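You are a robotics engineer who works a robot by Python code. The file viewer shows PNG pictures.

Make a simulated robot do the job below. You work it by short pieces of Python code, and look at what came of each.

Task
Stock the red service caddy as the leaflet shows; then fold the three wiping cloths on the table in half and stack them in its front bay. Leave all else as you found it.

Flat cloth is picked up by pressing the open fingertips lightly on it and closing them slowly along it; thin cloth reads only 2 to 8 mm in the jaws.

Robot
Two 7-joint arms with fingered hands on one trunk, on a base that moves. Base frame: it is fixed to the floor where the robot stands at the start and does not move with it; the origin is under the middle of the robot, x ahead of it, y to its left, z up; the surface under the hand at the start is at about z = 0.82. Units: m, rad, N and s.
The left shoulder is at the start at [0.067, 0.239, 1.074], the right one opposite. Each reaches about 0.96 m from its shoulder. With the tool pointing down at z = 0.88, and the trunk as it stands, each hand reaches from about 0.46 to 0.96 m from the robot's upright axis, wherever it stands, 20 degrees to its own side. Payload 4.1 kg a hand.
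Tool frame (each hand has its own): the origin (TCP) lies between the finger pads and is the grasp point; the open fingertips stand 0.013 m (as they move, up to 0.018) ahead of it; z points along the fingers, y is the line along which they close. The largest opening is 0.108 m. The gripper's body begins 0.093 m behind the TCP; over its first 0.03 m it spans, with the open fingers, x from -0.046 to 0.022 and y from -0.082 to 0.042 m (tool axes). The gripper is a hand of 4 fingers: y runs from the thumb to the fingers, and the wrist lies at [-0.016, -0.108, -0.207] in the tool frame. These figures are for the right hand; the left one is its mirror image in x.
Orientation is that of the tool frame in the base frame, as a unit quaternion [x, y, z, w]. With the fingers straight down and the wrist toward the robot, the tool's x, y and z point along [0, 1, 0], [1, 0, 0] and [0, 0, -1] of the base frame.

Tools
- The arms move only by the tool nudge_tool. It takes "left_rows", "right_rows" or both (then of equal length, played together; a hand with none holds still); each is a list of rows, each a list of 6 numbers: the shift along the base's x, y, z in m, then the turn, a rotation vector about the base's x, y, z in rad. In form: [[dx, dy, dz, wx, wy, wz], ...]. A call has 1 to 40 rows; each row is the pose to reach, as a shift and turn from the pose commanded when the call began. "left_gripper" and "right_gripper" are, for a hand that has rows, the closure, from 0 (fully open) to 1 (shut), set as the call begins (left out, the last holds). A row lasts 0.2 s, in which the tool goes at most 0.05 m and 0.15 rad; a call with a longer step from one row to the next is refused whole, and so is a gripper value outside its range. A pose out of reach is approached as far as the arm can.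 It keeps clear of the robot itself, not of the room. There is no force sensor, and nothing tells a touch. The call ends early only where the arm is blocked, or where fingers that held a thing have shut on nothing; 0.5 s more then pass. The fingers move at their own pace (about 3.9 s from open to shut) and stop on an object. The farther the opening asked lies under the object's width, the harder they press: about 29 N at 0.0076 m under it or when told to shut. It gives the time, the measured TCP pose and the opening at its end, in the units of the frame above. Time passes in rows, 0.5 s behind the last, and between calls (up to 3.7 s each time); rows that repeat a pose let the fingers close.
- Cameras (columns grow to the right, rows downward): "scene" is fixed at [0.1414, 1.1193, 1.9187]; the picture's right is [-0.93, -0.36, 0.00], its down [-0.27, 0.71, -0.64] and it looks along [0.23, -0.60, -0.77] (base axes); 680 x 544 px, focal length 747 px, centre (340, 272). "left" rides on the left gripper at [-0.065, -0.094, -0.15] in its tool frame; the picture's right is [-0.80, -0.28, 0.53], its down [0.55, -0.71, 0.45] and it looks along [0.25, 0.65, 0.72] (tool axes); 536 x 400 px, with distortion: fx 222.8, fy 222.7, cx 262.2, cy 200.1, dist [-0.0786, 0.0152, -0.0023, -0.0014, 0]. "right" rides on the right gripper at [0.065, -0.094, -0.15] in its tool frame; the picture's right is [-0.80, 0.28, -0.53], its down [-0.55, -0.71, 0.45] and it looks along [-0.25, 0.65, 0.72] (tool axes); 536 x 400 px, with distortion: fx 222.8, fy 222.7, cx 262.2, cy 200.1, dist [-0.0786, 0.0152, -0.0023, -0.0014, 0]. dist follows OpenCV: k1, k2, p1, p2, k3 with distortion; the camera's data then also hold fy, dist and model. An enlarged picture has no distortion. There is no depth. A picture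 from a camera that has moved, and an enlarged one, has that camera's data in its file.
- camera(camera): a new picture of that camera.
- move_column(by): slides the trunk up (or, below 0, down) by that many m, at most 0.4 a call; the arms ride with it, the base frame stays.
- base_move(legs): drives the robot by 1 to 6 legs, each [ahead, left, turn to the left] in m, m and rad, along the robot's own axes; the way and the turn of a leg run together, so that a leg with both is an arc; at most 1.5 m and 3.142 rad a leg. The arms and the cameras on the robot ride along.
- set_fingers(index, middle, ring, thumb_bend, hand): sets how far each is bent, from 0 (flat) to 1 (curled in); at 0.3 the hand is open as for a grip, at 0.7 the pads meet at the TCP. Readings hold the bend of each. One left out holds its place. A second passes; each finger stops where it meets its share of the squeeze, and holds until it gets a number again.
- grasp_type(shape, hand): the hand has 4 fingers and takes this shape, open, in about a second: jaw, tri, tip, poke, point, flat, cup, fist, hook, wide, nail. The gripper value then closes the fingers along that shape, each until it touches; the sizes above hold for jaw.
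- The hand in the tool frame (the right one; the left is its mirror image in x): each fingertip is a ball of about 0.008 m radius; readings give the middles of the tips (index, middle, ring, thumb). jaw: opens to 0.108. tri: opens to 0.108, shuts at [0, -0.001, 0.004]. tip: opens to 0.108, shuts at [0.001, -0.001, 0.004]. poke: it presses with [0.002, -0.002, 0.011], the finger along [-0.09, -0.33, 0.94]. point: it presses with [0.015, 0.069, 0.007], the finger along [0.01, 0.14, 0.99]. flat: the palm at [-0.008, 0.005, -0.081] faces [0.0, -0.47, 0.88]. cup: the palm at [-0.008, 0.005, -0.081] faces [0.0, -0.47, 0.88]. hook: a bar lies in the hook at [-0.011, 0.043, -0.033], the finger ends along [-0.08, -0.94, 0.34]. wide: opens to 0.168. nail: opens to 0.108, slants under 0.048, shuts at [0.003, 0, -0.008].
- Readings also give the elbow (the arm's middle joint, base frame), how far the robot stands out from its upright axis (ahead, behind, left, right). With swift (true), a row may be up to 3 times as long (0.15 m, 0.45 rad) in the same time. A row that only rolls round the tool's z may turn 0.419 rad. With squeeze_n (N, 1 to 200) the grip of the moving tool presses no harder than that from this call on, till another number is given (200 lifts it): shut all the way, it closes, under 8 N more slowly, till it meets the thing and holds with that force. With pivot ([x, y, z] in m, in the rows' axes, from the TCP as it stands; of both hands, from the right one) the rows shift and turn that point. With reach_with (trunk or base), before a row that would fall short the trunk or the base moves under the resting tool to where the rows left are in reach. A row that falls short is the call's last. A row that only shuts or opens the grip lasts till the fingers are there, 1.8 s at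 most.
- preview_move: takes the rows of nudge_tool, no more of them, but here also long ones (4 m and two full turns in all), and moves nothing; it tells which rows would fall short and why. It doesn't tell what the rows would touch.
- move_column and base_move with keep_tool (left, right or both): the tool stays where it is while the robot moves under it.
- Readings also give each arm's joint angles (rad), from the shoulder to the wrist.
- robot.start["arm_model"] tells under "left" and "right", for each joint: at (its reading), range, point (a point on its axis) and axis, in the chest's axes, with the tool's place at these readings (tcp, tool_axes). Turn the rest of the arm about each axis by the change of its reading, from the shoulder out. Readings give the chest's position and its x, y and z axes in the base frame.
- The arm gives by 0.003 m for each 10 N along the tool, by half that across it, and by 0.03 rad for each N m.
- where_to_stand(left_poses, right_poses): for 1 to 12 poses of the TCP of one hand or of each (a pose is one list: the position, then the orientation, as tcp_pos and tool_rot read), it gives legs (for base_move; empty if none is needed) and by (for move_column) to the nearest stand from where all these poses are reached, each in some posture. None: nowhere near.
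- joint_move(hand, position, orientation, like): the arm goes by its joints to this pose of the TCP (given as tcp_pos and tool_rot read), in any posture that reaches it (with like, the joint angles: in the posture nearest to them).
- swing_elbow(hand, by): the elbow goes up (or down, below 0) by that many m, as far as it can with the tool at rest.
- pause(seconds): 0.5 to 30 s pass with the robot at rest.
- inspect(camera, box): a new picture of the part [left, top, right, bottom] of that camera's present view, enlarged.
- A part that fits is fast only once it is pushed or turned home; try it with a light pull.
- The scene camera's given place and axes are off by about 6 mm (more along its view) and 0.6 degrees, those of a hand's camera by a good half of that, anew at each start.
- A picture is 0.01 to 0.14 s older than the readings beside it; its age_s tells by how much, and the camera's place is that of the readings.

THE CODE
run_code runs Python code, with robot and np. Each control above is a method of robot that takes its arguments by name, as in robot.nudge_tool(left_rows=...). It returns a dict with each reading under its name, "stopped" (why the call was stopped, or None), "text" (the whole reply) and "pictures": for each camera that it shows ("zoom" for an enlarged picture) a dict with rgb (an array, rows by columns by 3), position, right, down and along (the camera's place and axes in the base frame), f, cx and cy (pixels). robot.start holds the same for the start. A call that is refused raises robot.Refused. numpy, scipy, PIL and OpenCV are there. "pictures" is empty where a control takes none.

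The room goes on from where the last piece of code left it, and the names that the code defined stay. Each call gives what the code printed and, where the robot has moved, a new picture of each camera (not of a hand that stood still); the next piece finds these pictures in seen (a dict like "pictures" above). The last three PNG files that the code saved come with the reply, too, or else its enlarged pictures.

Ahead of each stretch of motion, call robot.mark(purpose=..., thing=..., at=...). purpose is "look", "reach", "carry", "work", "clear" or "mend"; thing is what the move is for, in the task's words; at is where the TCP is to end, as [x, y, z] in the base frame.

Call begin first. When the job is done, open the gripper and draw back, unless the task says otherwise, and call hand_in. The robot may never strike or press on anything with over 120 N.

Request:
begin()

```text
The code runs in /workdir/runs/start0.
t: 0.0
left_tcp_pos: [0.4403, 0.5111, 1.0472]
left_tool_rot: [0.707, 0.707, -0.001, 0.0]
left_width: 0.1075
left_shape: jaw
left_bend: [0.3, 0.3, 0.3, 0.3]
left_fingertips: [[-0.009, 0.0616, 0.004], [0.0098, 0.0616, 0.0036], [0.0279, 0.0618, 0.0013], [0.007, -0.0611, 0.0017]]
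left_joint angles: [-0.147, 1.461, 0.782, 2.253, 1.529, -1.597, 0.572]
left_elbow: [0.07, 0.623, 1.052]
right_tcp_pos: [0.5619, -0.0092, 0.9657]
right_tool_rot: [0.707, 0.707, -0.001, 0.0]
right_width: 0.1078
right_shape: jaw
right_bend: [0.3, 0.3, 0.3, 0.3]
right_fingertips: [[0.0088, 0.0614, 0.0041], [-0.0099, 0.061, 0.0038], [-0.0281, 0.0622, -0.0001], [-0.0063, -0.0611, 0.0016]]
right_joint angles: [1.618, 0.754, -1.129, 1.892, -1.993, 1.625, -1.703]
right_elbow: [0.447, -0.359, 1.166]
trunk travel left (down, up): [-0.58, 0.36]
robot x, y, heading: [0.0005, -0.0008, 0.001]
stands out: [0.64, 0.29, 0.7, 0.42]
chest position: [0.0034, 0.0019, 1.073]
chest axes: [[1.0, 0.0, -0.0032], [0.0, 1.0, -0.0018], [0.0032, 0.0018, 1.0]]
at 0 s; pictures: scene, right, left
```

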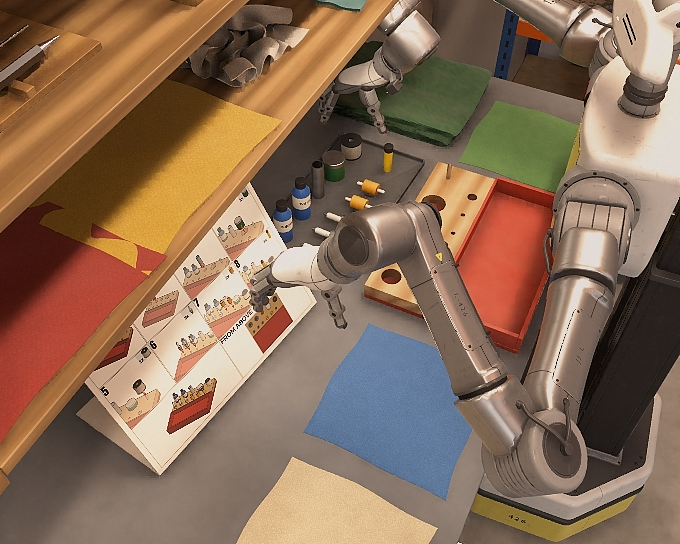

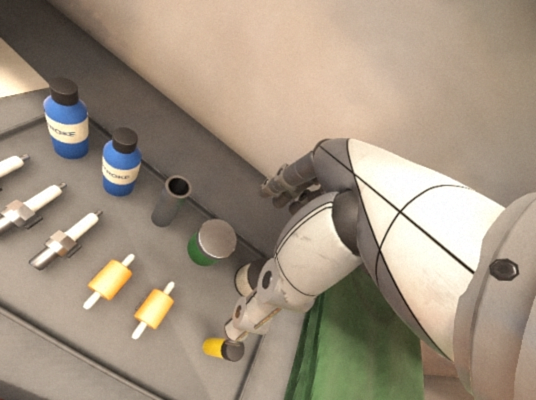

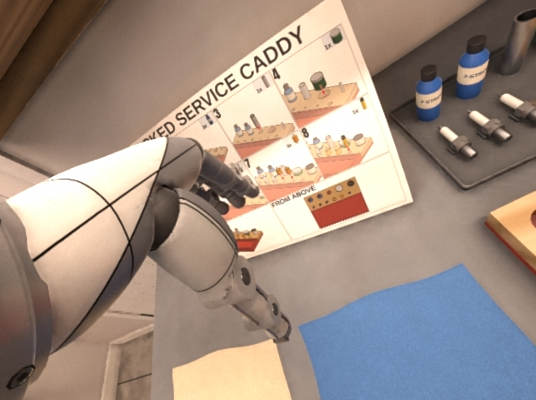

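```python
from PIL import Image
print(robot.start.keys())
for k,v in robot.start['pictures'].items():
    print(k,{a:b for a,b in v.items() if a!='rgb'})
def save(p,name):
    Image.fromarray(p['rgb']).save(name)
r=robot.inspect(camera='scene',box=[70,180,330,480]); save(r['pictures']['zoom'],'a.png'); print(r['text'])
r=robot.inspect(camera='left',box=[130,0,420,260]); save(r['pictures']['zoom'],'b.png'); print(r['text'])
r=robot.inspect(camera='scene',box=[250,100,570,360]); save(r['pictures']['zoom'],'c.png')
print({a:b for a,b in r['pictures']['zoom'].items() if a!='rgb'}, r['pictures']['zoom']['rgb'].shape)
print(robot.start['arm_model'])
```

```text
dict_keys(['stopped', 'text', 't', 'left_tcp_pos', 'left_tool_rot', 'left_width', 'left_shape', 'left_bend', 'left_fingertips', 'left_joint angles', 'left_elbow', 'right_tcp_pos', 'right_tool_rot', 'right_width', 'right_shape', 'right_bend', 'right_fingertips', 'right_joint angles', 'right_elbow', 'trunk travel left (down, up)', 'robot x, y, heading', 'stands out', 'chest position', 'chest axes', 'pictures', 'arm_model'])
scene {'position': array([0.1414, 1.1193, 1.9187]), 'right': array([-0.9334, -0.3588,  0.    ]), 'down': array([-0.2747,  0.7147, -0.6432]), 'along': array([ 0.2308, -0.6004, -0.7657]), 'f': 747.3, 'cx': 340.0, 'cy': 272.0, 'age_s': 0.033}
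right {'position': array([0.4689, 0.0555, 1.1161]), 'right': array([ 0.2857, -0.7965,  0.5329]), 'down': array([-0.7063, -0.5509, -0.4447]), 'along': array([ 0.6478, -0.2493, -0.7199]), 'f': 222.8, 'cx': 262.2, 'cy': 200.1, 'fy': 222.7, 'dist': array([-0.0786,  0.0152, -0.0023, -0.0014,  0.    ]), 'model': 'radial', 'age_s': 0.022}
left {'position': array([0.3483, 0.4454, 1.198 ]), 'right': array([-0.2839, -0.7989, -0.5302]), 'down': array([-0.7074,  0.5477, -0.4467]), 'along': array([ 0.6474,  0.2482, -0.7207]), 'f': 222.8, 'cx': 262.2, 'cy': 200.1, 'fy': 222.7, 'dist': array([-0.0786,  0.0152, -0.0023, -0.0014,  0.    ]), 'model': 'radial', 'age_s': 0.041}
1.81 times; it has an f, cx and cy of its own
1.41 times; it has an f, cx and cy of its own
{'position': array([0.1414, 1.1193, 1.9187]), 'right': array([-0.9334, -0.3588,  0.    ]), 'down': array([-0.2747,  0.7147, -0.6432]), 'along': array([ 0.2308, -0.6004, -0.7657]), 'f': 1563.6, 'cx': 193.5, 'cy': 359.9, 'age_s': 0.033} (544, 680, 3)
{'left': {'at': [-0.14748, 1.46154, 0.78156, 2.25339, 1.52891, -1.59628, 0.57177], 'range': [[-1.15192, 2.96706], [-0.40143, 2.56563], [-2.56563, 2.56563], [0.03491, 2.51327], [-2.86234, 2.86234], [-2.00713, 2.00713], [-3.00197, 3.00197]], 'point': [[0.0666, 0.1638, 0.0008], [0.0634, 0.2373, 0.0011], [0.0567, 0.3513, -0.0107], [0.0662, 0.6209, -0.0196], [0.1497, 0.5901, 0.0455], [0.3245, 0.5232, 0.1855], [0.3578, 0.5233, 0.1417]], 'axis': [[0.0009, -0.9548, -0.2972], [0.9896, 0.0437, -0.1371], [0.0581, -0.9929, 0.1034], [0.6036, -0.0475, -0.7959], [-0.6537, 0.542, -0.5281], [-0.4308, -0.8403, -0.3291], [-0.6053, -0.0015, 0.796]], 'slides': [False, False, False, False, False, False, False], 'tcp': [0.4336, 0.5074, -0.021], 'tool_axes': [[0.0001, 1.0, 0.0019], [1.0, -0.0001, 0.0043],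 [0.0043, 0.0019, -1.0]]}, 'right': {'at': [1.61809, 0.75363, -1.12888, 1.89229, -1.99317, 1.6249, -1.70344], 'range': [[-1.15192, 2.96706], [-0.40143, 2.56563], [-2.56563, 2.56563], [0.03491, 2.51327], [-2.86234, 2.86234], [-2.00713, 2.00713], [-3.00197, 3.00197]], 'point': [[0.0666, -0.1676, 0.0002], [0.0882, -0.2345, 0.0219], [0.1913, -0.2811, 0.0417], [0.4436, -0.3614, 0.0938], [0.4819, -0.26, 0.114], [0.4466, -0.0292, 0.1029], [0.4799, -0.0291, 0.0591]], 'axis': [[-0.0009, -0.9559, 0.2938], [0.0503, -0.2935, -0.9546], [0.8973, -0.4064, 0.1722], [-0.233, -0.1048, 0.9668], [0.0722, 0.9896, 0.1247], [-0.7891, 0.1331, -0.5997], [0.6052, 0.0015, -0.7961]], 'slides': [False, False, False, False, False, False, False], 'tcp': [0.5557, -0.0126, -0.1036], 'tool_axes': [[-0.0003, 1.0, 0.0017], [1.0, 0.0003, 0.0043], [0.0043, 0.0017, -1.0]]}}
at 0 s; pictures: a.png, b.png, c.png
```

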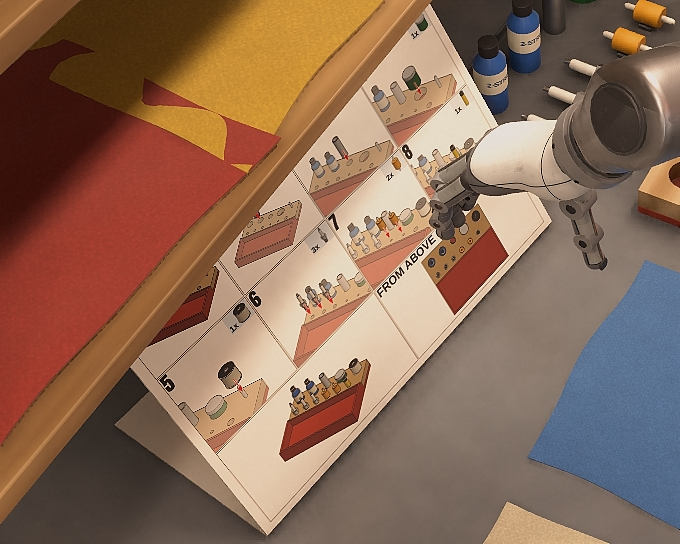

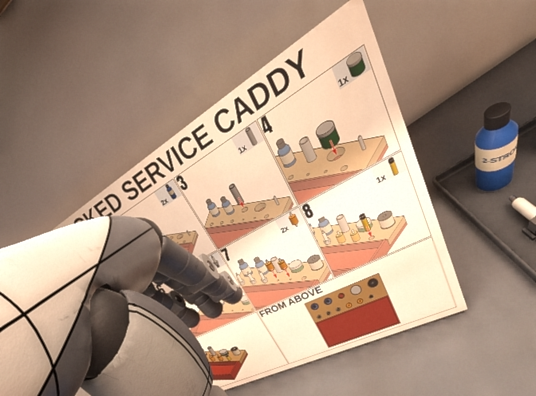

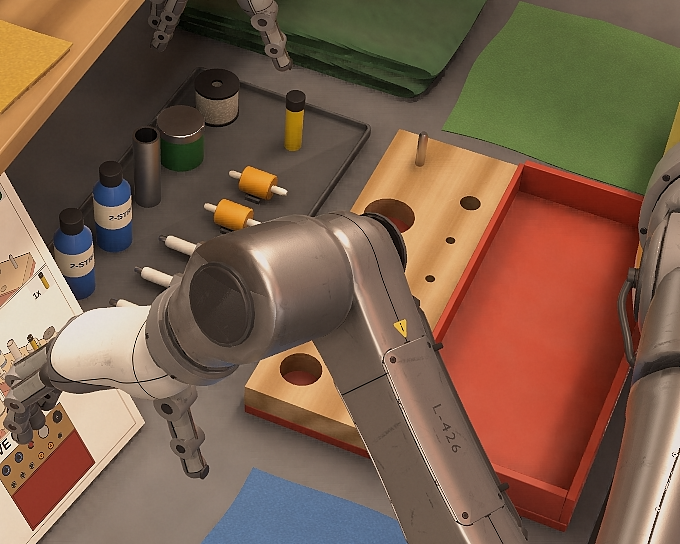

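```python
r=robot.inspect(camera='left',box=[275,20,385,130]); save(r['pictures']['zoom'],'a.png'); print(r['text'])
r=robot.inspect(camera='left',box=[245,110,395,240]); save(r['pictures']['zoom'],'b.png'); print(r['text'])
r=robot.inspect(camera='left',box=[185,70,315,200]); save(r['pictures']['zoom'],'c.png'); print(r['text'])
```

```text
3.25 times; it has an f, cx and cy of its own
2.93 times; it has an f, cx and cy of its own
2.95 times; it has an f, cx and cy of its own
at 0 s; pictures: a.png, b.png, c.png
```

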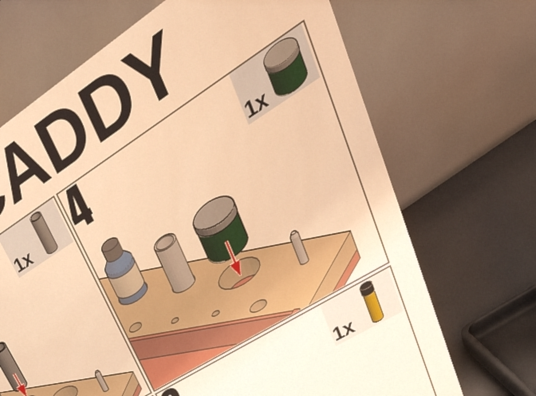

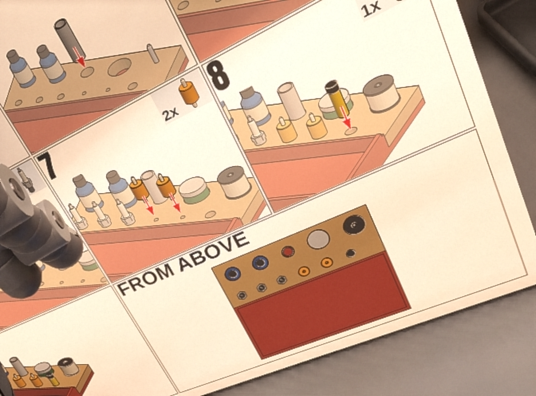

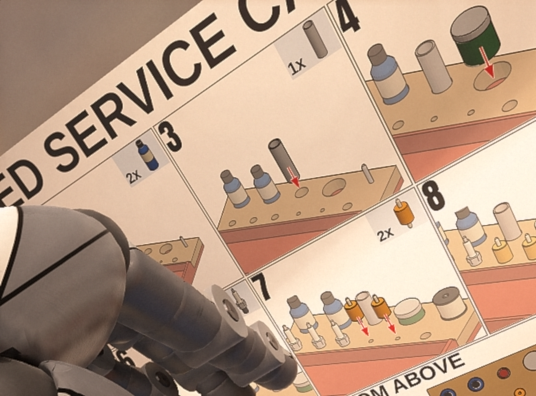

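```python
r=robot.inspect(camera='scene',box=[85,280,215,440]); save(r['pictures']['zoom'],'a.png'); print(r['text'])
r=robot.inspect(camera='scene',box=[140,270,265,390]); save(r['pictures']['zoom'],'b.png'); print(r['text'])
r=robot.inspect(camera='scene',box=[185,200,310,360]); save(r['pictures']['zoom'],'c.png'); print(r['text'])
```

```text
3.40 times; it has an f, cx and cy of its own
4.53 times; it has an f, cx and cy of its own
3.40 times; it has an f, cx and cy of its own
at 0 s; pictures: a.png, b.png, c.png
```

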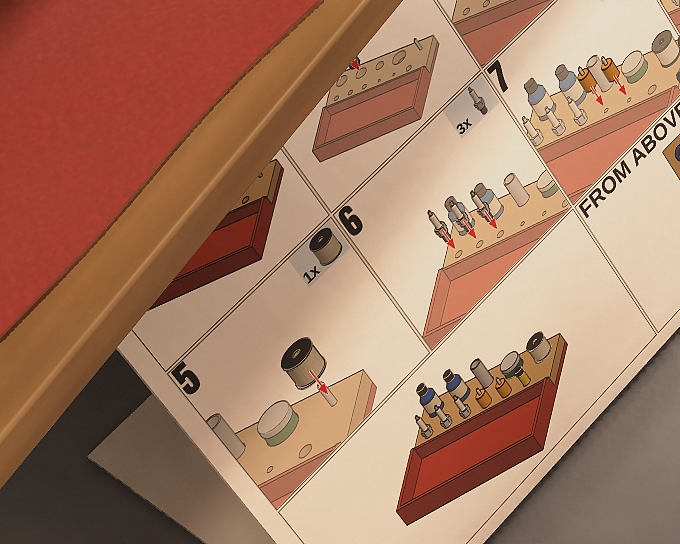

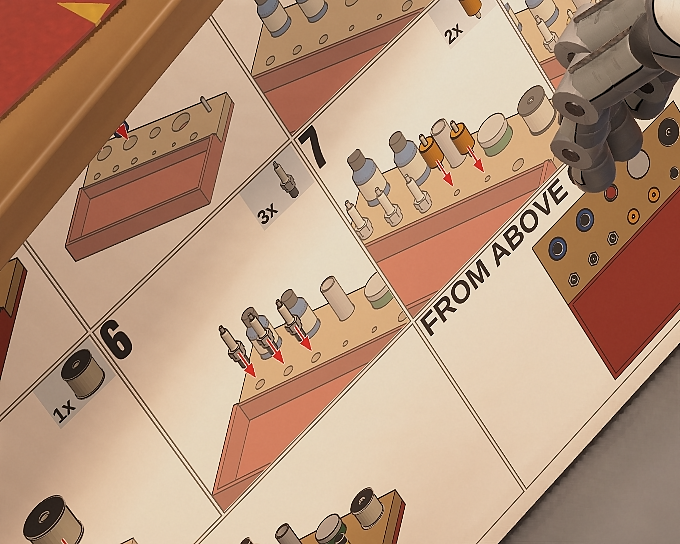

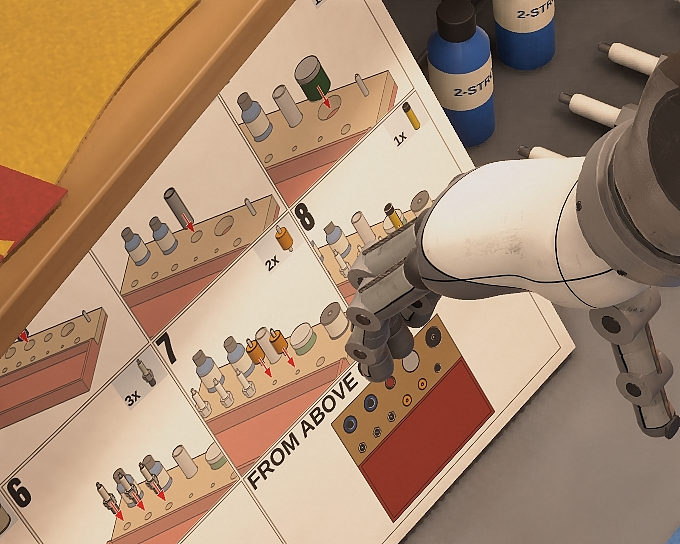

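```python
import cv2, pickle
from scipy.spatial.transform import Rotation as Rot
np.set_printoptions(precision=4,suppress=True,linewidth=160)
def ray(p,u,v):
    if 'dist' in p and p.get('dist') is not None:
        K=np.array([[p['f'],0,p['cx']],[0,p.get('fy',p['f']),p['cy']],[0,0,1.]])
        x,y=cv2.undistortPointsIter(np.array([[[u,v]]],float),K,np.array(p['dist'],float),None,None,(3,100,1e-9))[0,0]
    else:
        x=(u-p['cx'])/p['f']; y=(v-p['cy'])/p['f']
    d=p['right']*x+p['down']*y+p['along']
    return np.array(p['position'],float), d/np.linalg.norm(d)
def onz(p,u,v,z):
    o,d=ray(p,u,v); return o+d*(z-o[2])/d[2]
def proj(p,X):
    X=np.asarray(X,float)-p['position']
    x=X@p['right']; y=X@p['down']; z=X@p['along']
    x=x/z; y=y/z
    if 'dist' in p and p.get('dist') is not None:
        k1,k2,p1,p2,k3=p['dist']; r2=x*x+y*y; g=1+k1*r2+k2*r2*r2+k3*r2**3
        x,y=x*g+2*p1*x*y+p2*(r2+2*x*x), y*g+p1*(r2+2*y*y)+2*p2*x*y
    return np.stack([p['cx']+p['f']*x,p['cy']+p.get('fy',p['f'])*y],-1)
def tri(obs):
    A=np.zeros((3,3));b=np.zeros(3);rs=[]
    for p,u,v in obs:
        o,d=ray(p,u,v);M=np.eye(3)-np.outer(d,d);A+=M;b+=M@o;rs.append((o,M))
    X=np.linalg.solve(A,b)
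    return X,[round(float(np.linalg.norm(M@(X-o))),4) for o,M in rs]
Z={}
def zoom(cam,box,name):
    r=robot.inspect(camera=cam,box=box); p=r['pictures']['zoom']; Z[name]=p; save(p,name+'.png'); return p
S0=robot.start['pictures']
zoom('scene',[265,120,425,248],'s_tray')
zoom('right',[0,60,200,290],'r_tray1')
zoom('right',[70,160,300,380],'r_tray2')
for k in Z: print(k,{a:b for a,b in Z[k].items() if a!='rgb'})
```

```text
s_tray {'position': array([0.1414, 1.1193, 1.9187]), 'right': array([-0.9334, -0.3588,  0.    ]), 'down': array([-0.2747,  0.7147, -0.6432]), 'along': array([ 0.2308, -0.6004, -0.7657]), 'f': 3176.1, 'cx': 318.8, 'cy': 646.0, 'age_s': 0.033}
r_tray1 {'position': array([0.4689, 0.0555, 1.1161]), 'right': array([ 0.2857, -0.7965,  0.5329]), 'down': array([-0.7063, -0.5509, -0.4447]), 'along': array([ 0.6478, -0.2493, -0.7199]), 'f': 347.9, 'cx': 486.6, 'cy': 239.1, 'age_s': 0.022}
r_tray2 {'position': array([0.4689, 0.0555, 1.1161]), 'right': array([ 0.2857, -0.7965,  0.5329]), 'down': array([-0.7063, -0.5509, -0.4447]), 'along': array([ 0.6478, -0.2493, -0.7199]), 'f': 365.9, 'cx': 408.0, 'cy': 68.7, 'age_s': 0.022}
at 0 s; pictures: s_tray.png, r_tray1.png, r_tray2.png
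```

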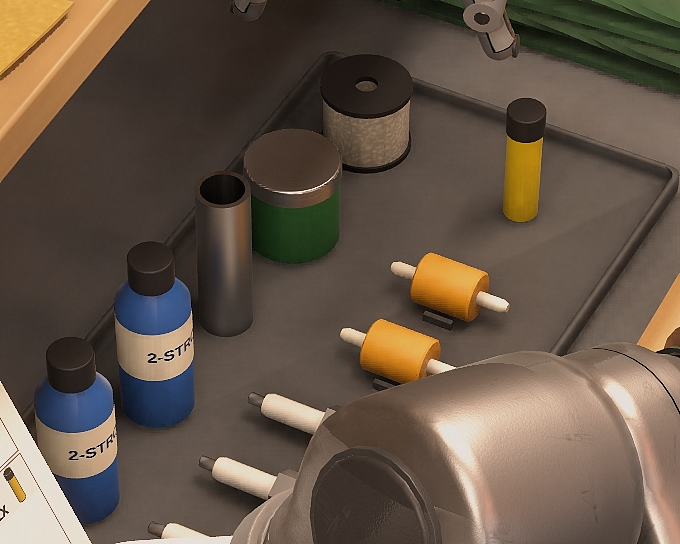

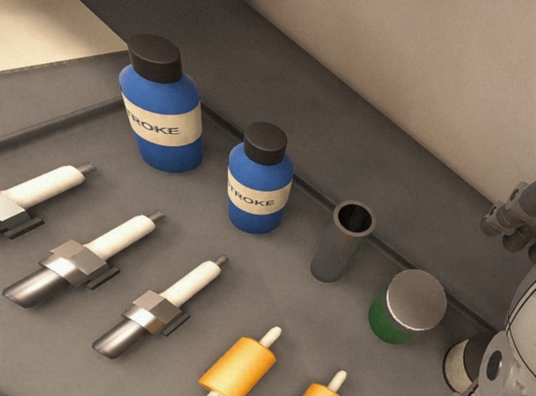

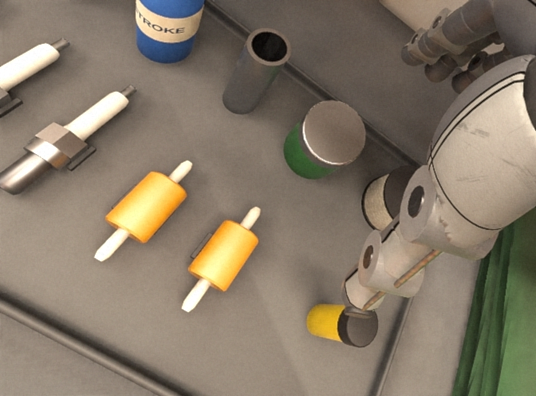

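```python
zoom('left',[400,0,536,170],'l_tray')
zoom('scene',[350,150,500,270],'s_cad1')
zoom('scene',[350,220,560,370],'s_cad2')
P=Z
for n,obs in dict(b1=[(P['s_tray'],71,353),(P['r_tray1'],155,47)],b2=[(P['s_tray'],151,257),(P['r_tray1'],265,136)],tube=[(P['s_tray'],223,189),(P['r_tray2'],268,46)],tin=[(P['s_tray'],293,160),(P['r_tray2'],334,131)],yel=[(P['s_tray'],527,110),(P['r_tray2'],362,327)],
  f2far=[(P['s_tray'],393,267),(P['r_tray2'],256,209)],f2near=[(P['s_tray'],506,307),(P['r_tray2'],186,309)],f1far=[(P['s_tray'],342,333),(P['r_tray2'],189,162)],p3=[(P['s_tray'],250,397),(P['r_tray1'],226,259)],p2=[(P['s_tray'],201,462),(P['r_tray1'],162,214)],p1=[(P['s_tray'],150,527),(P['r_tray1'],93,166)]).items():
    print(n,*tri(obs))
```

```text
b1 [0.6124 0.2146 0.922 ] [0.0063, 0.0063]
b2 [0.6036 0.1436 0.921 ] [0.006, 0.006]
tube [0.5957 0.0768 0.9095] [0.0063, 0.0063]
tin [0.5878 0.0079 0.8732] [0.0066, 0.0066]
yel [ 0.4899 -0.066   0.8709] [0.0045, 0.0045]
f2far [0.5296 0.0215 0.8294] [0.0057, 0.0057]
f2near [0.4671 0.0264 0.8256] [0.0043, 0.0043]
f1far [0.5361 0.0763 0.8319] [0.0059, 0.0059]
p3 [0.5608 0.1331 0.8327] [0.0052, 0.0052]
p2 [0.5662 0.1817 0.8338] [0.0054, 0.0054]
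p1 [0.5715 0.2296 0.8355] [0.0051, 0.0051]
at 0 s; pictures: l_tray.png, s_cad1.png, s_cad2.png
```

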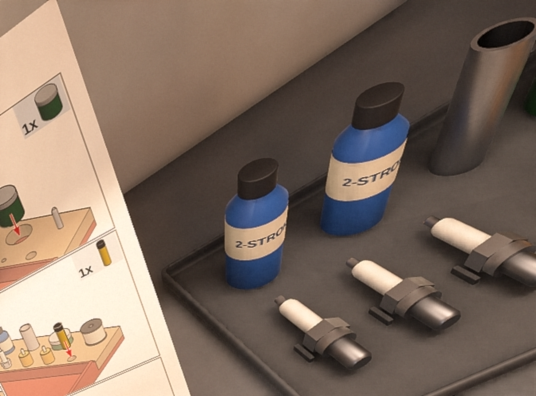

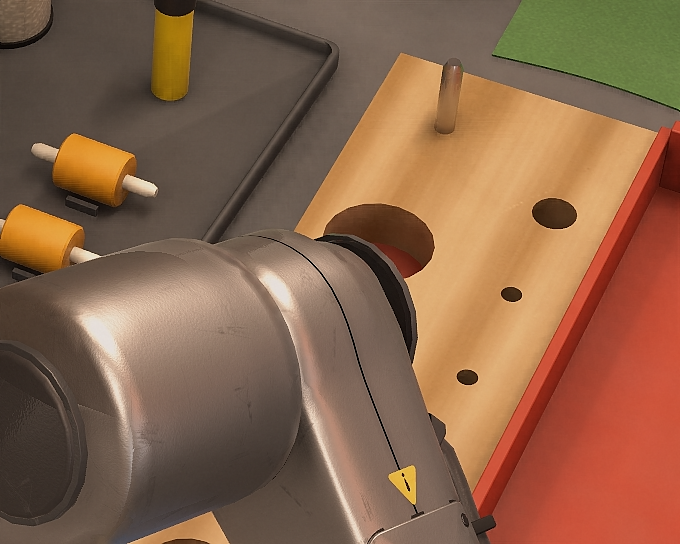

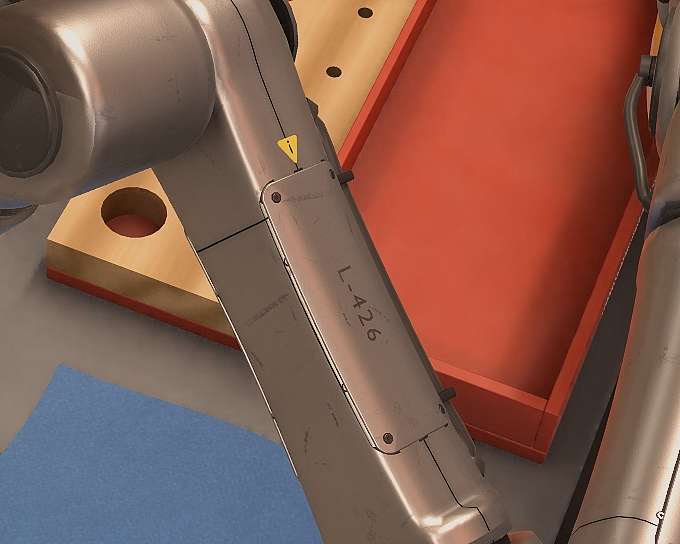

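```python
P=Z
for n,obs in dict(b1=[(P['l_tray'],259,168),(P['r_tray1'],155,47)],b2=[(P['l_tray'],380,96),(P['r_tray1'],265,136)],tube=[(P['l_tray'],505,34),(P['r_tray2'],268,46)],
  p3=[(P['l_tray'],429,221),(P['r_tray1'],226,259)],p2=[(P['l_tray'],350,261),(P['r_tray1'],162,214)],p1=[(P['l_tray'],279,299),(P['r_tray1'],93,166)]).items():
    print(n,*tri(obs))
sc=S0['scene']
for n,(u,v) in dict(blueA=(369,324),blueB=(305,432),blueC=(447,498),beigeA=(292,457),beigeB=(437,529),greenA=(497,101),greenB=(459,163),greenC=(578,124),tabedge=(462,540),tabedge2=(585,103),tabfar=(495,78),leafA=(160,473),leafB=(316,301),stack=(455,144),stack2=(491,71)).items():
    print(n,onz(sc,u,v,0.82))
for n,(u,v) in dict(c1=(401,53),c2=(657,131),peg=(445,130),tin=(379,241),yel=(554,213),f2=(511,294),f1=(467,377)).items():
    print(n,onz(P['s_cad1'],u,v,0.85))
for n,(u,v) in dict(c3=(47,239),b1=(134,212),c4=(558,403)).items():
    print(n,onz(P['s_cad2'],u,v,0.85))
print(onz(P['s_cad2'],47,278,0.82),onz(P['s_cad2'],544,463,0.82))
lc=S0['left']
for n,(u,v) in dict(blueA=(463,264),blueB=(299,326),beigeA=(274,340),beigeD=(173,368),c3=(486,217),leafB=(412,201)).items():
    print(n,onz(lc,u,v,0.82))
zoom('scene',[300,0,460,150],'s_rh')
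zoom('scene',[230,230,380,350],'s_lh')
zoom('scene',[440,40,680,240],'s_gr')
```

```text
b1 [0.6187 0.214  0.9258] [0.0012, 0.0012]
b2 [0.6108 0.1435 0.9236] [0.0014, 0.0014]
tube [0.6035 0.0763 0.9124] [0.0019, 0.0019]
p3 [0.5662 0.1326 0.8387] [0.0019, 0.0019]
p2 [0.5716 0.1805 0.8401] [0.002, 0.002]
p1 [0.5765 0.2282 0.8407] [0.0015, 0.0015]
blueA [0.3793 0.3539 0.82  ]
blueB [0.4037 0.5956 0.82  ]
blueC [0.1575 0.6208 0.82  ]
beigeA [0.406  0.6436 0.82  ]
beigeB [0.1583 0.6727 0.82  ]
greenA [ 0.3147 -0.3716  0.82  ]
greenB [ 0.3413 -0.1264  0.82  ]
greenC [ 0.1206 -0.3545  0.82  ]
tabedge [0.1192 0.6753 0.82  ]
tabedge2 [ 0.1182 -0.4389  0.82  ]
tabfar [ 0.3405 -0.4595  0.82  ]
leafA [0.5882 0.7427 0.82  ]
leafB [0.489  0.3395 0.82  ]
stack [ 0.3663 -0.1847  0.82  ]
stack2 [ 0.3566 -0.4844  0.82  ]
c1 [ 0.3778 -0.0807  0.85  ]
c2 [ 0.2529 -0.0714  0.85  ]
peg [ 0.3441 -0.0371  0.85  ]
tin [0.352  0.0434 0.85  ]
yel [ 0.2836 -0.002   0.85  ]
f2 [0.2884 0.0544 0.85  ]
f1 [0.2931 0.1096 0.85  ]
c3 [0.4103 0.2939 0.85  ]
b1 [0.3705 0.2572 0.85  ]
c4 [0.115  0.3021 0.85  ]
[0.4081 0.298  0.82  ] [0.1129 0.3212 0.82  ]
blueA [0.3902 0.3473 0.82  ]
blueB [0.4139 0.5975 0.82  ]
beigeA [0.4104 0.649  0.82  ]
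beigeD [0.4371 0.8991 0.82  ]
c3 [0.427  0.2828 0.82  ]
leafB [0.5022 0.3393 0.82  ]
at 0 s; pictures: s_rh.png, s_lh.png, s_gr.png
```

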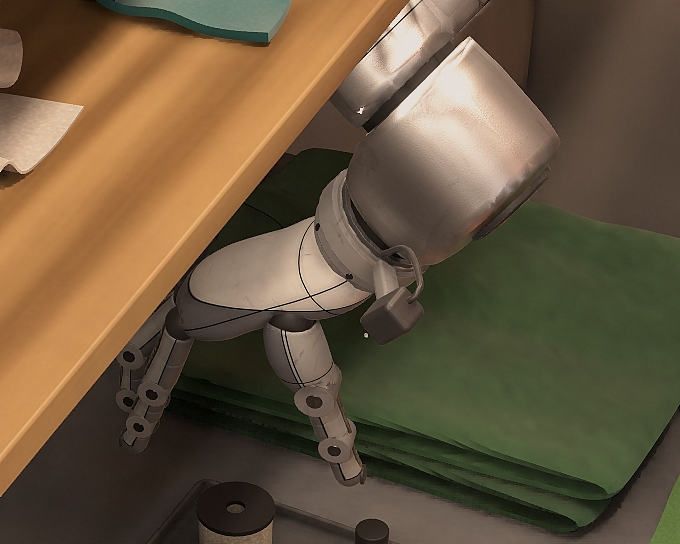

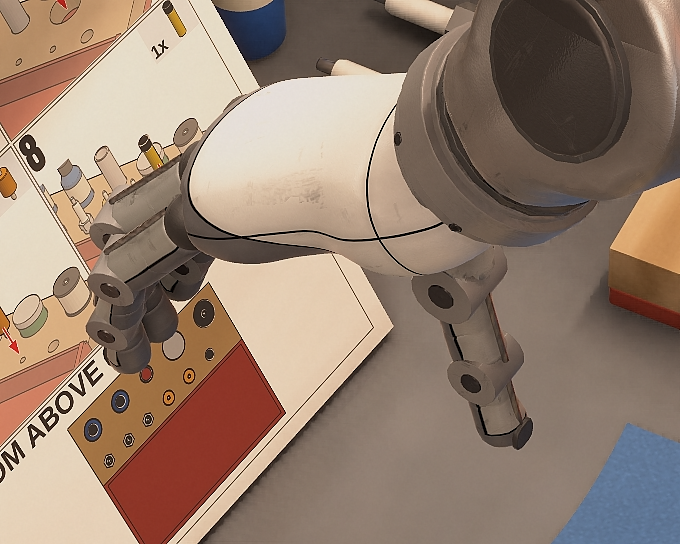

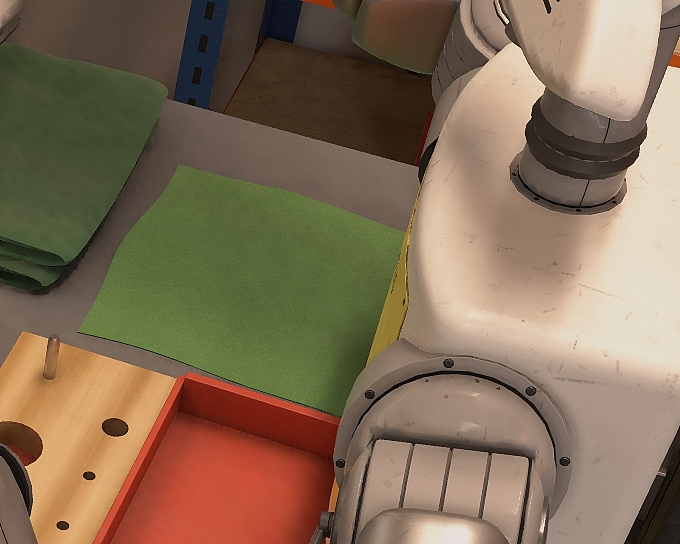

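```python
for z in (1.2,1.25,1.3,1.35,1.4,1.45,1.5):
    print(z,onz(sc,2,492,z),onz(sc,398,2,z), '| upper',onz(sc,2,222,z),onz(sc,235,10,z))
zoom('left',[0,0,200,200],'l_shelf')
zoom('left',[0,220,300,400],'l_low')
zoom('scene',[400,300,680,544],'s_base')
```

```text
1.2 [0.5719 0.9479 1.2   ] [ 0.4886 -0.0753  1.2   ] | upper [0.8091 0.636  1.2   ] [0.7511 0.0542 1.2   ]
1.25 [0.542  0.9599 1.25  ] [0.4644 0.0078 1.25  ] | upper [0.7626 0.6697 1.25  ] [0.7087 0.1283 1.25  ]
1.3 [0.512  0.9718 1.3   ] [0.4403 0.0909 1.3   ] | upper [0.7162 0.7033 1.3   ] [0.6663 0.2024 1.3   ]
1.35 [0.4821 0.9837 1.35  ] [0.4161 0.174  1.35  ] | upper [0.6697 0.7369 1.35  ] [0.6238 0.2765 1.35  ]
1.4 [0.4521 0.9956 1.4   ] [0.3919 0.2571 1.4   ] | upper [0.6233 0.7705 1.4   ] [0.5814 0.3506 1.4   ]
1.45 [0.4222 1.0075 1.45  ] [0.3678 0.3402 1.45  ] | upper [0.5768 0.8041 1.45  ] [0.539  0.4247 1.45  ]
1.5 [0.3922 1.0195 1.5   ] [0.3436 0.4233 1.5   ] | upper [0.5304 0.8378 1.5   ] [0.4966 0.4988 1.5   ]
at 0 s; pictures: l_shelf.png, l_low.png, s_base.png
```

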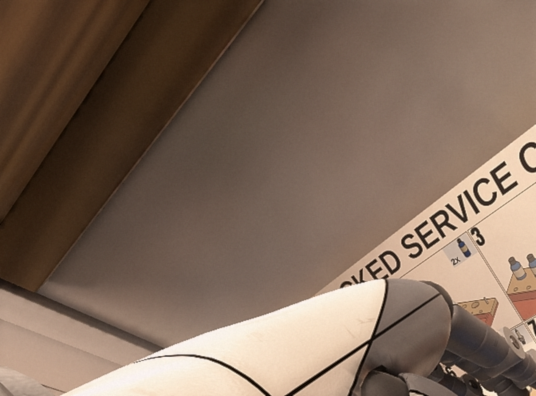

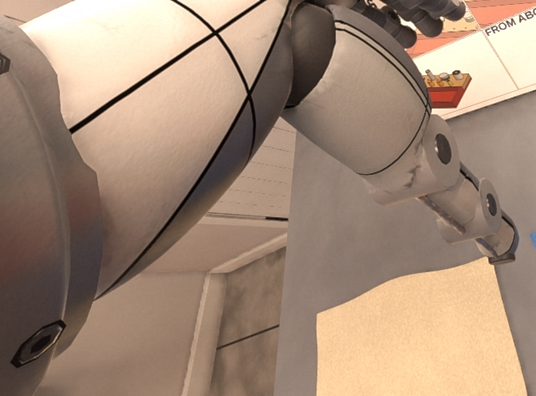

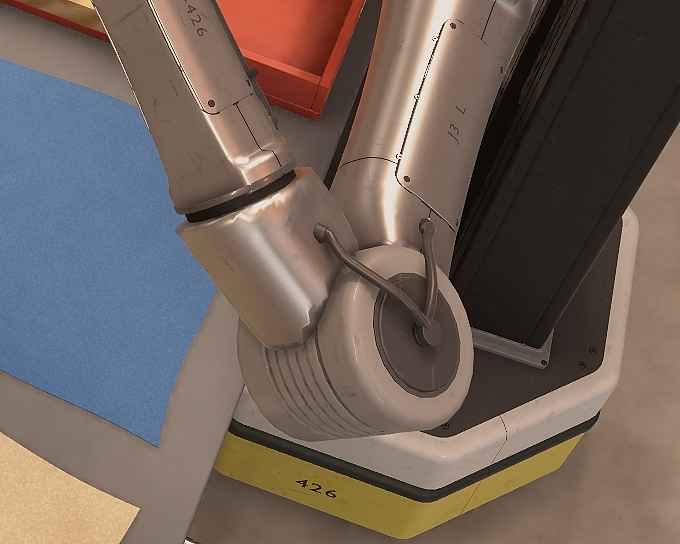

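```python
rc=S0['right']
w1=onz(rc,18,0,0.82); w2=onz(rc,262,175,0.82); print(w1,w2)
print(onz(lc,374,77,0.82),onz(lc,485,0,0.82))
def onplane(p,u,v,X0,n):
    o,d=ray(p,u,v); return o+d*((X0-o)@n)/(d@n)
a=np.radians(-4.6); nw=np.array([np.cos(a),np.sin(a),0]); 
for (u,v) in [(265,0),(38,293),(152,0),(2,222),(0,0),(0,140),(80,0)]:
    print((u,v),ray(Z['l_shelf'],u,v)[1],onplane(Z['l_shelf'],u,v,w1,nw))
print(onz(Z['s_base'],245,392,0.82),onz(Z['s_base'],186,540,0.82),onz(Z['s_base'],380,20,0.82),onz(Z['s_base'],325,160,0.82))
print(onz(Z['l_low'],296,140,0.82),onz(Z['l_low'],279,390,0.82))
print(onz(Z['s_gr'],170,100,0.82),onz(Z['s_gr'],415,167,0.82))
zoom('scene',[0,0,420,336],'s_shelf')
zoom('scene',[0,330,270,544],'s_shelf2')
```

```text
[0.789 0.457 0.82 ] [ 0.7902 -0.0269  0.82  ]
[0.8096 0.1981 0.82  ] [ 0.7979 -0.0698  0.82  ]
(265, 0) [0.9798 0.1877 0.0692] [0.795  0.531  1.2295]
(38, 293) [0.7195 0.6927 0.0501] [0.825  0.9044 1.2312]
(152, 0) [0.9416 0.3016 0.1495] [0.7997 0.59   1.2697]
(2, 222) [0.7617 0.6369 0.1189] [0.8198 0.8396 1.2716]
(0, 0) [0.8786 0.4171 0.2325] [0.8055 0.6625 1.319 ]
(0, 140) [0.8148 0.5554 0.1661] [0.8136 0.7626 1.2929]
(80, 0) [0.9125 0.3612 0.1922] [0.8026 0.6252 1.2937]
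[0.1121 0.5647 0.82  ] [0.1233 0.6803 0.82  ] [0.0872 0.205  0.82  ] [0.1006 0.3558 0.82  ]
[0.6944 0.9496 0.82  ] [0.3815 0.9655 0.82  ]
[ 0.3474 -0.4622  0.82  ] [ 0.1246 -0.443   0.82  ]
at 0 s; pictures: s_shelf.png, s_shelf2.png
```

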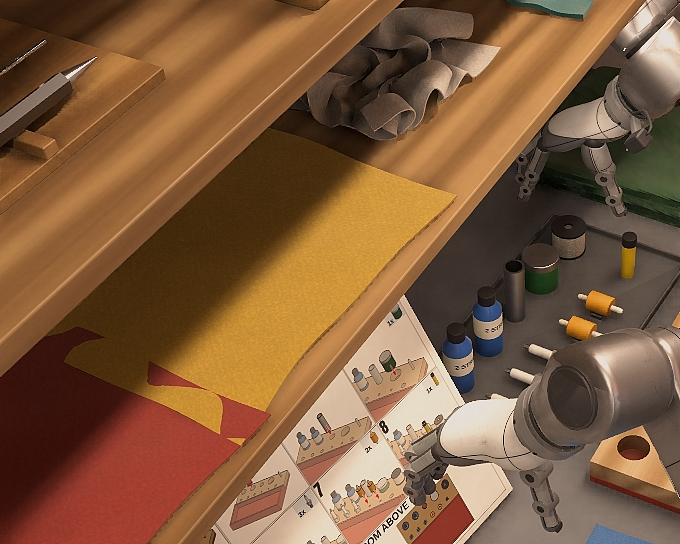

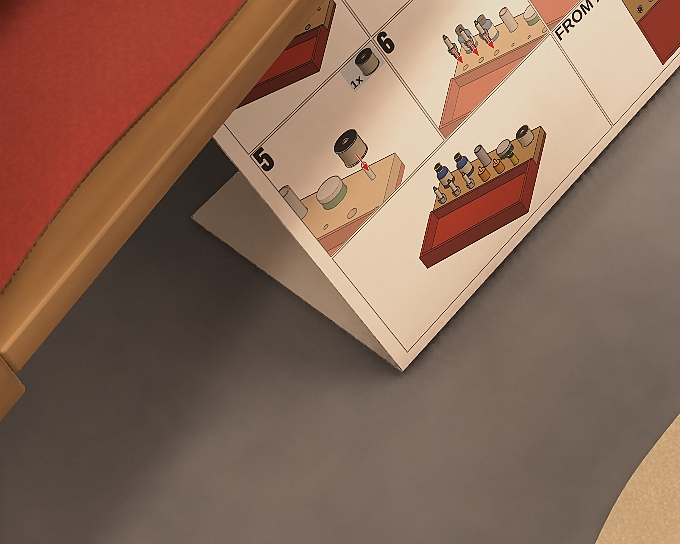

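```python
import time
from scipy.optimize import least_squares
AM=robot.start['arm_model']
def fk(hand,q):
    m=AM[hand]; R=np.eye(3); t=np.zeros(3); pts=[]
    for i in range(7):
        p=np.array(m['point'][i]); ax=np.array(m['axis'][i]); ax=ax/np.linalg.norm(ax)
        pts.append(R@p+t)
        Ri=Rot.from_rotvec(ax*(q[i]-m['at'][i])).as_matrix()
        t=R@(p-Ri@p)+t; R=R@Ri
    return R@np.array(m['tcp'])+t, R@np.array(m['tool_axes']).T, np.array(pts)
def chest(bx,by,h,z=1.073):
    return np.array([bx+0.003,by+0.002,z]),Rot.from_euler('z',h).as_matrix()
def ik(hand,pos,Rm,ch,q0,w=0.002):
    c,Rc=ch; p=Rc.T@(np.array(pos)-c); Rl=Rc.T@Rm; rg=np.array(AM[hand]['range'])
    q0=np.clip(q0,rg[:,0]+0.031,rg[:,1]-0.031)
    def f(q):
        a,b,_=fk(hand,q); return np.r_[a-p,0.2*Rot.from_matrix(b@Rl.T).as_rotvec(),w*(q-q0)]
    s=least_squares(f,q0,bounds=(rg[:,0]+0.03,rg[:,1]-0.03),max_nfev=60)
    a,b,pts=fk(hand,s.x)
    return s.x,np.linalg.norm(s.fun[:6]),(Rc@pts.T).T+c
RD=np.array([[0,1,0],[1,0,0],[0,0,-1.]]).T
def Rz(d): return Rot.from_euler('z',d,degrees=True).as_matrix()
def Ry(d): return Rot.from_euler('y',d,degrees=True).as_matrix()
def Rx(d): return Rot.from_euler('x',d,degrees=True).as_matrix()
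def quat(R): return list(Rot.from_matrix(R).as_quat())
q0=np.array(AM['right']['at'])
for st in [(-0.15,0.1),(-0.2,0.2),(-0.2,0.3)]:
  for yaw in (0,30):
    ch=chest(st[0],st[1],0); q=q0; print(st,yaw)
    for n,p in dict(b1=(0.617,0.214,0.915),h1=(0.376,0.255,0.92),sp=(0.585,-0.065,0.86),peg=(0.35,-0.037,0.89),hy=(0.289,0,0.88)).items():
        q,e,pts=ik('right',p,Rz(yaw)@RD,ch,q0); print('  ',n,round(e,4),q.round(2),pts[3].round(2))
print(onz(Z['l_low'],205,275,0),onz(Z['l_low'],213,390,0),onz(Z['l_low'],285,247,0))
print(robot.where_to_stand(right_poses=[[0.617,0.214,0.915]+quat(RD),[0.376,0.255,0.92]+quat(RD),[0.585,-0.065,0.86]+quat(RD),[0.289,0,0.88]+quat(RD)])['text'])
```

```text
(-0.15, 0.1) 0
   b1 0.0001 [ 1.63  0.25 -1.16  0.83 -2.12  1.28 -2.2 ] [ 0.32 -0.08  1.12]
   h1 0.0 [ 1.69  0.31 -1.2   1.63 -2.1   1.68 -1.53] [ 0.32 -0.09  1.14]
   sp 0.0 [ 1.36  0.91 -1.19  1.45 -2.06  1.16 -2.23] [ 0.27 -0.34  1.09]
   peg 0.0 [ 1.41  1.09 -1.16  2.26 -2.08  1.51 -1.65] [ 0.23 -0.38  1.13]
   hy 0.0 [ 1.44  0.93 -1.17  2.4  -2.1   1.69 -1.41] [ 0.27 -0.34  1.12]
(-0.15, 0.1) 30
   b1 0.0001 [ 1.54  0.32 -1.05  0.84 -1.92  1.1  -2.84] [ 0.32 -0.11  1.09]
   h1 0.0 [ 1.61  0.43 -1.17  1.7  -2.05  1.36 -2.03] [ 0.32 -0.14  1.13]
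   sp 0.0017 [ 1.39  0.98 -1.35  1.34 -1.6   0.82 -2.97] [ 0.25 -0.35  1.11]
   peg 0.0 [ 1.32  1.23 -1.14  2.2  -1.93  1.09 -2.29] [ 0.19 -0.43  1.13]
   hy 0.0 [ 1.37  1.13 -1.16  2.39 -2.04  1.23 -2.02] [ 0.22 -0.4   1.13]
(-0.2, 0.2) 0
   b1 0.0001 [ 1.57  0.4  -1.14  0.81 -2.07  1.21 -2.38] [ 0.27 -0.04  1.11]
   h1 0.0 [ 1.6   0.56 -1.2   1.74 -2.09  1.59 -1.66] [ 0.27 -0.09  1.14]
   sp 0.0001 [ 1.28  0.97 -1.12  1.21 -1.95  1.04 -2.57] [ 0.2  -0.26  1.08]
   peg 0.0 [ 1.33  1.35 -1.18  2.13 -2.02  1.23 -1.96] [ 0.1  -0.35  1.14]
   hy 0.0 [ 1.34  1.3  -1.18  2.33 -2.08  1.37 -1.74] [ 0.12 -0.34  1.14]
(-0.2, 0.2) 30
   b1 0.0089 [ 1.59  0.5  -1.35  0.81 -1.58  0.92 -2.97] [ 0.27 -0.07  1.12]
   h1 0.0 [ 1.51  0.67 -1.15  1.76 -1.99  1.27 -2.22] [ 0.26 -0.14  1.12]
   sp 0.0387 [ 1.45  1.06 -1.53  1.26 -1.57  0.68 -2.97] [ 0.19 -0.27  1.13]
   peg 0.0001 [ 1.17  1.43 -1.09  2.01 -1.72  0.91 -2.73] [ 0.07 -0.37  1.13]
   hy 0.0001 [ 1.26  1.44 -1.19  2.23 -1.87  0.94 -2.44] [ 0.07 -0.37  1.14]
(-0.2, 0.3) 0
   b1 0.0001 [ 1.5   0.62 -1.13  0.98 -2.03  1.19 -2.43] [ 0.26 -0.03  1.11]
   h1 0.0 [ 1.52  0.82 -1.17  1.92 -2.07  1.54 -1.74] [ 0.24 -0.09  1.14]
   sp 0.0001 [ 1.19  1.08 -1.03  1.12 -1.83  0.99 -2.82] [ 0.17 -0.2   1.07]
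   peg 0.0 [ 1.27  1.6  -1.25  2.05 -1.9   0.99 -2.23] [ 0.02 -0.29  1.17]
   hy 0.0 [ 1.3   1.62 -1.26  2.29 -2.01  1.07 -2.  ] [ 0.01 -0.29  1.17]
(-0.2, 0.3) 30
   b1 0.0179 [ 1.55  0.71 -1.38  0.99 -1.57  0.88 -2.97] [ 0.25 -0.05  1.13]
   h1 0.0 [ 1.42  0.93 -1.11  1.89 -1.92  1.21 -2.34] [ 0.22 -0.14  1.12]
   sp 0.0632 [ 1.48  1.19 -1.66  1.29 -1.57  0.57 -2.97] [ 0.16 -0.21  1.15]
   peg 0.0139 [ 1.14  1.63 -1.2   1.95 -1.57  0.76 -2.97] [ 0.   -0.3   1.16]
   hy 0.0001 [ 1.17  1.7  -1.26  2.14 -1.61  0.71 -2.88] [-0.02 -0.3   1.17]
[1.0263 2.7209 0.    ] [0.5449 2.5158 0.    ] [0.9351 2.0957 0.    ]
legs: [[-0.075, 0.075, 0.0]]
by: 0.1
at 0 s; pictures: scene
```

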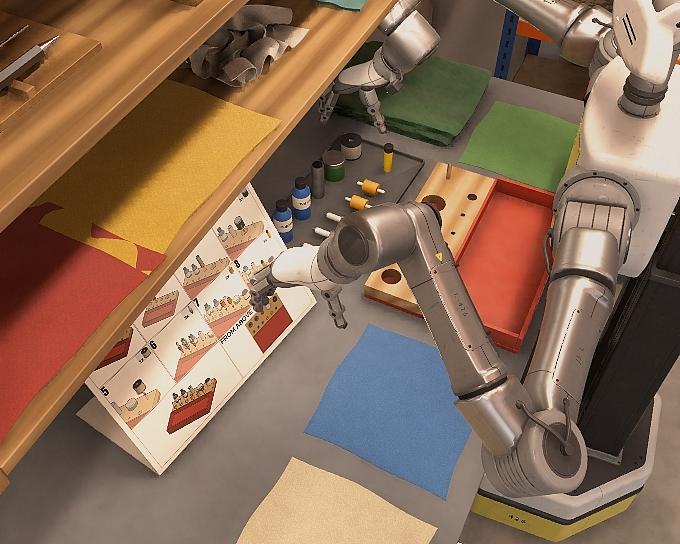

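```python
rng=np.random.default_rng(0)
def ikmany(hand,p,R,ch,n=14):
    rg=np.array(AM[hand]['range']); out=[]
    seeds=[np.array(AM[hand]['at'])]+[rg[:,0]+(rg[:,1]-rg[:,0])*rng.random(7) for _ in range(n)]
    for s in seeds:
        q,e,pts=ik(hand,p,R,ch,s,w=0.001)
        if e<0.002: out.append((q,pts))
    return out
for hand,yaw,sts in [('right',90,[(-0.15,0.1),(-0.1,0.25),(-0.15,0.3)]),('right',-90,[(-0.1,0.25),(-0.1,0.45)]),('left',90,[(-0.1,-0.1),(-0.1,-0.3)]),('left',-90,[(-0.1,0.0)])]:
  for st in sts:
    for al in (30,45):
        ch=chest(st[0],st[1],0)
        Rp=Rz(-6)@Ry(al)@Rz(yaw)@RD; Ri=Rz(-6)@Ry(al-90)@Rz(yaw)@RD
        res=[]
        for p,R in [((0.54,0.231,0.836),Rp),((0.504,0.024,0.836),Rp),((0.31,0.27,0.885),Ri),((0.293,0.054,0.868),Ri)]:
            o=ikmany(hand,p,R,ch,8); res.append(len(o))
        print(hand,yaw,st,al,res)
```

```text
right 90 (-0.15, 0.1) 30 [0, 6, 5, 0]
right 90 (-0.15, 0.1) 45 [0, 6, 6, 0]
right 90 (-0.1, 0.25) 30 [5, 4, 0, 0]
right 90 (-0.1, 0.25) 45 [1, 4, 0, 0]
right 90 (-0.15, 0.3) 30 [3, 6, 0, 0]
right 90 (-0.15, 0.3) 45 [0, 0, 1, 1]
right -90 (-0.1, 0.25) 30 [0, 3, 2, 3]
right -90 (-0.1, 0.25) 45 [0, 7, 2, 6]
right -90 (-0.1, 0.45) 30 [4, 8, 1, 0]
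right -90 (-0.1, 0.45) 45 [0, 5, 4, 0]
left 90 (-0.1, -0.1) 30 [6, 4, 0, 4]
left 90 (-0.1, -0.1) 45 [4, 5, 0, 2]
left 90 (-0.1, -0.3) 30 [6, 8, 4, 0]
left 90 (-0.1, -0.3) 45 [5, 6, 6, 0]
left -90 (-0.1, 0.0) 30 [5, 4, 2, 0]
left -90 (-0.1, 0.0) 45 [0, 3, 4, 0]
at 0 s; pictures: none, as the robot has not moved
```

```python
CAL={'scene':np.zeros(6),'left':np.zeros(6),'right':np.zeros(6)}
CUR={}   # latest full pictures (told poses)
def tag(p,cam,stop):
    p=dict(p); p['cam']=cam; p['P0']=np.array(p['position'],float)
    R0=np.array([p['right'],p['down'],p['along']],float).T
    U,_,Vt=np.linalg.svd(R0); R0=U@Vt
    p['R0']=R0; p['RV']=np.eye(3); p['stop']=stop
    return cor(p)
def cor(p,c=None):
    c=CAL[p['cam']] if c is None else c
    p=dict(p); R=p['R0']@Rot.from_rotvec(c[3:]).as_matrix()@p['RV']
    p['position']=p['P0']+p['R0']@c[:3]; p['right'],p['down'],p['along']=R.T
    return p
STOP=[0]
def refresh(cams=('scene','left','right')):
    for c in cams: CUR[c]=tag(robot.camera(camera=c)['pictures'][c],c,STOP[0])
def virt(p,X,half,size=440,up=(0,0,1.)):
    p=cor(p); X=np.array(X,float); a=X-p['position']; d=np.linalg.norm(a); a/=d
    r=np.cross(a,up); r/=np.linalg.norm(r); dn=np.cross(a,r); f=size/2*d/half
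    v=dict(p); v.pop('dist',None); v.pop('fy',None)
    Rp=np.array([p['right'],p['down'],p['along']]).T; Rv=np.array([r,dn,a]).T
    v.update(f=f,cx=(size-1)/2,cy=(size-1)/2,right=r,down=dn,along=a,RV=p['RV']@Rp.T@Rv)
    uu,vv=np.meshgrid(np.arange(size),np.arange(size))
    D=(uu[...,None]-v['cx'])/f*r+(vv[...,None]-v['cy'])/f*dn+a
    m=proj(p,D+p['position']).astype(np.float32)
    v['rgb']=cv2.remap(p['rgb'],m[...,0],m[...,1],cv2.INTER_CUBIC)
    return v
def look(cam,X,half=0.03,size=440,up=(0,0,1.)):
    p=cor(CUR[cam]); X=np.array(X,float); a=X-p['position']; a/=np.linalg.norm(a)
    r=np.cross(a,up); r/=np.linalg.norm(r); dn=np.cross(a,r)
    c=proj(p,np.array([X+half*(i*r+j*dn) for i in(-1,0,1) for j in(-1,0,1)]))
    H,W=p['rgb'].shape[:2]
    b=[max(0,int(c[:,0].min())-1),max(0,int(c[:,1].min())-1),min(W,int(c[:,0].max())+2),min(H,int(c[:,1].max())+2)]
    if b[2]-b[0]<8 or b[3]-b[1]<8 or a@p['along']<0.3: return None
    z=tag(robot.inspect(camera=cam,box=b)['pictures']['zoom'],cam,STOP[0])
    return virt(z,X,half,size,up)
def sheet(ps,name,cols=3,labels=None,grid=True):
    ims=[]
    for i,p in enumerate(ps):
        im=(p if isinstance(p,np.ndarray) else p.get('vis',p['rgb'])).copy() if p is not None else np.zeros_like(ims[0])
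        if labels: cv2.putText(im,str(labels[i]),(4,16),0,0.55,(0,255,255),1,cv2.LINE_AA)
        ims.append(im)
    while len(ims)%cols: ims.append(np.zeros_like(ims[0]))
    Image.fromarray(np.vstack([np.hstack(ims[i:i+cols]) for i in range(0,len(ims),cols)])).save(name)
refresh()
G=dict(b1=[0.6187,0.214,0.9258],b2=[0.6108,0.1435,0.9236],tube=[0.6035,0.0763,0.9124],tin=[0.594,0.008,0.877],spool=[0.587,-0.066,0.872],yel=[0.495,-0.066,0.876])
V={}
t0=time.time()
for cam in ('scene','right','left'):
    for n,X in G.items():
        X=np.array(X)
        if cam=='scene': X=X+[-0.013,0.003,0]
        v=look(cam,X,0.035,400)
        if v is not None: V[(0,cam,n)]=v
print(time.time()-t0)
for cam,nm in (('scene','a.png'),('right','b.png'),('left','c.png')):
    ks=[k for k in V if k[1]==cam]; sheet([V[k] for k in ks],nm,3,[k[2] for k in ks])
```

```text
4.894828796386719
at 0 s; pictures: a.png, b.png, c.png
```

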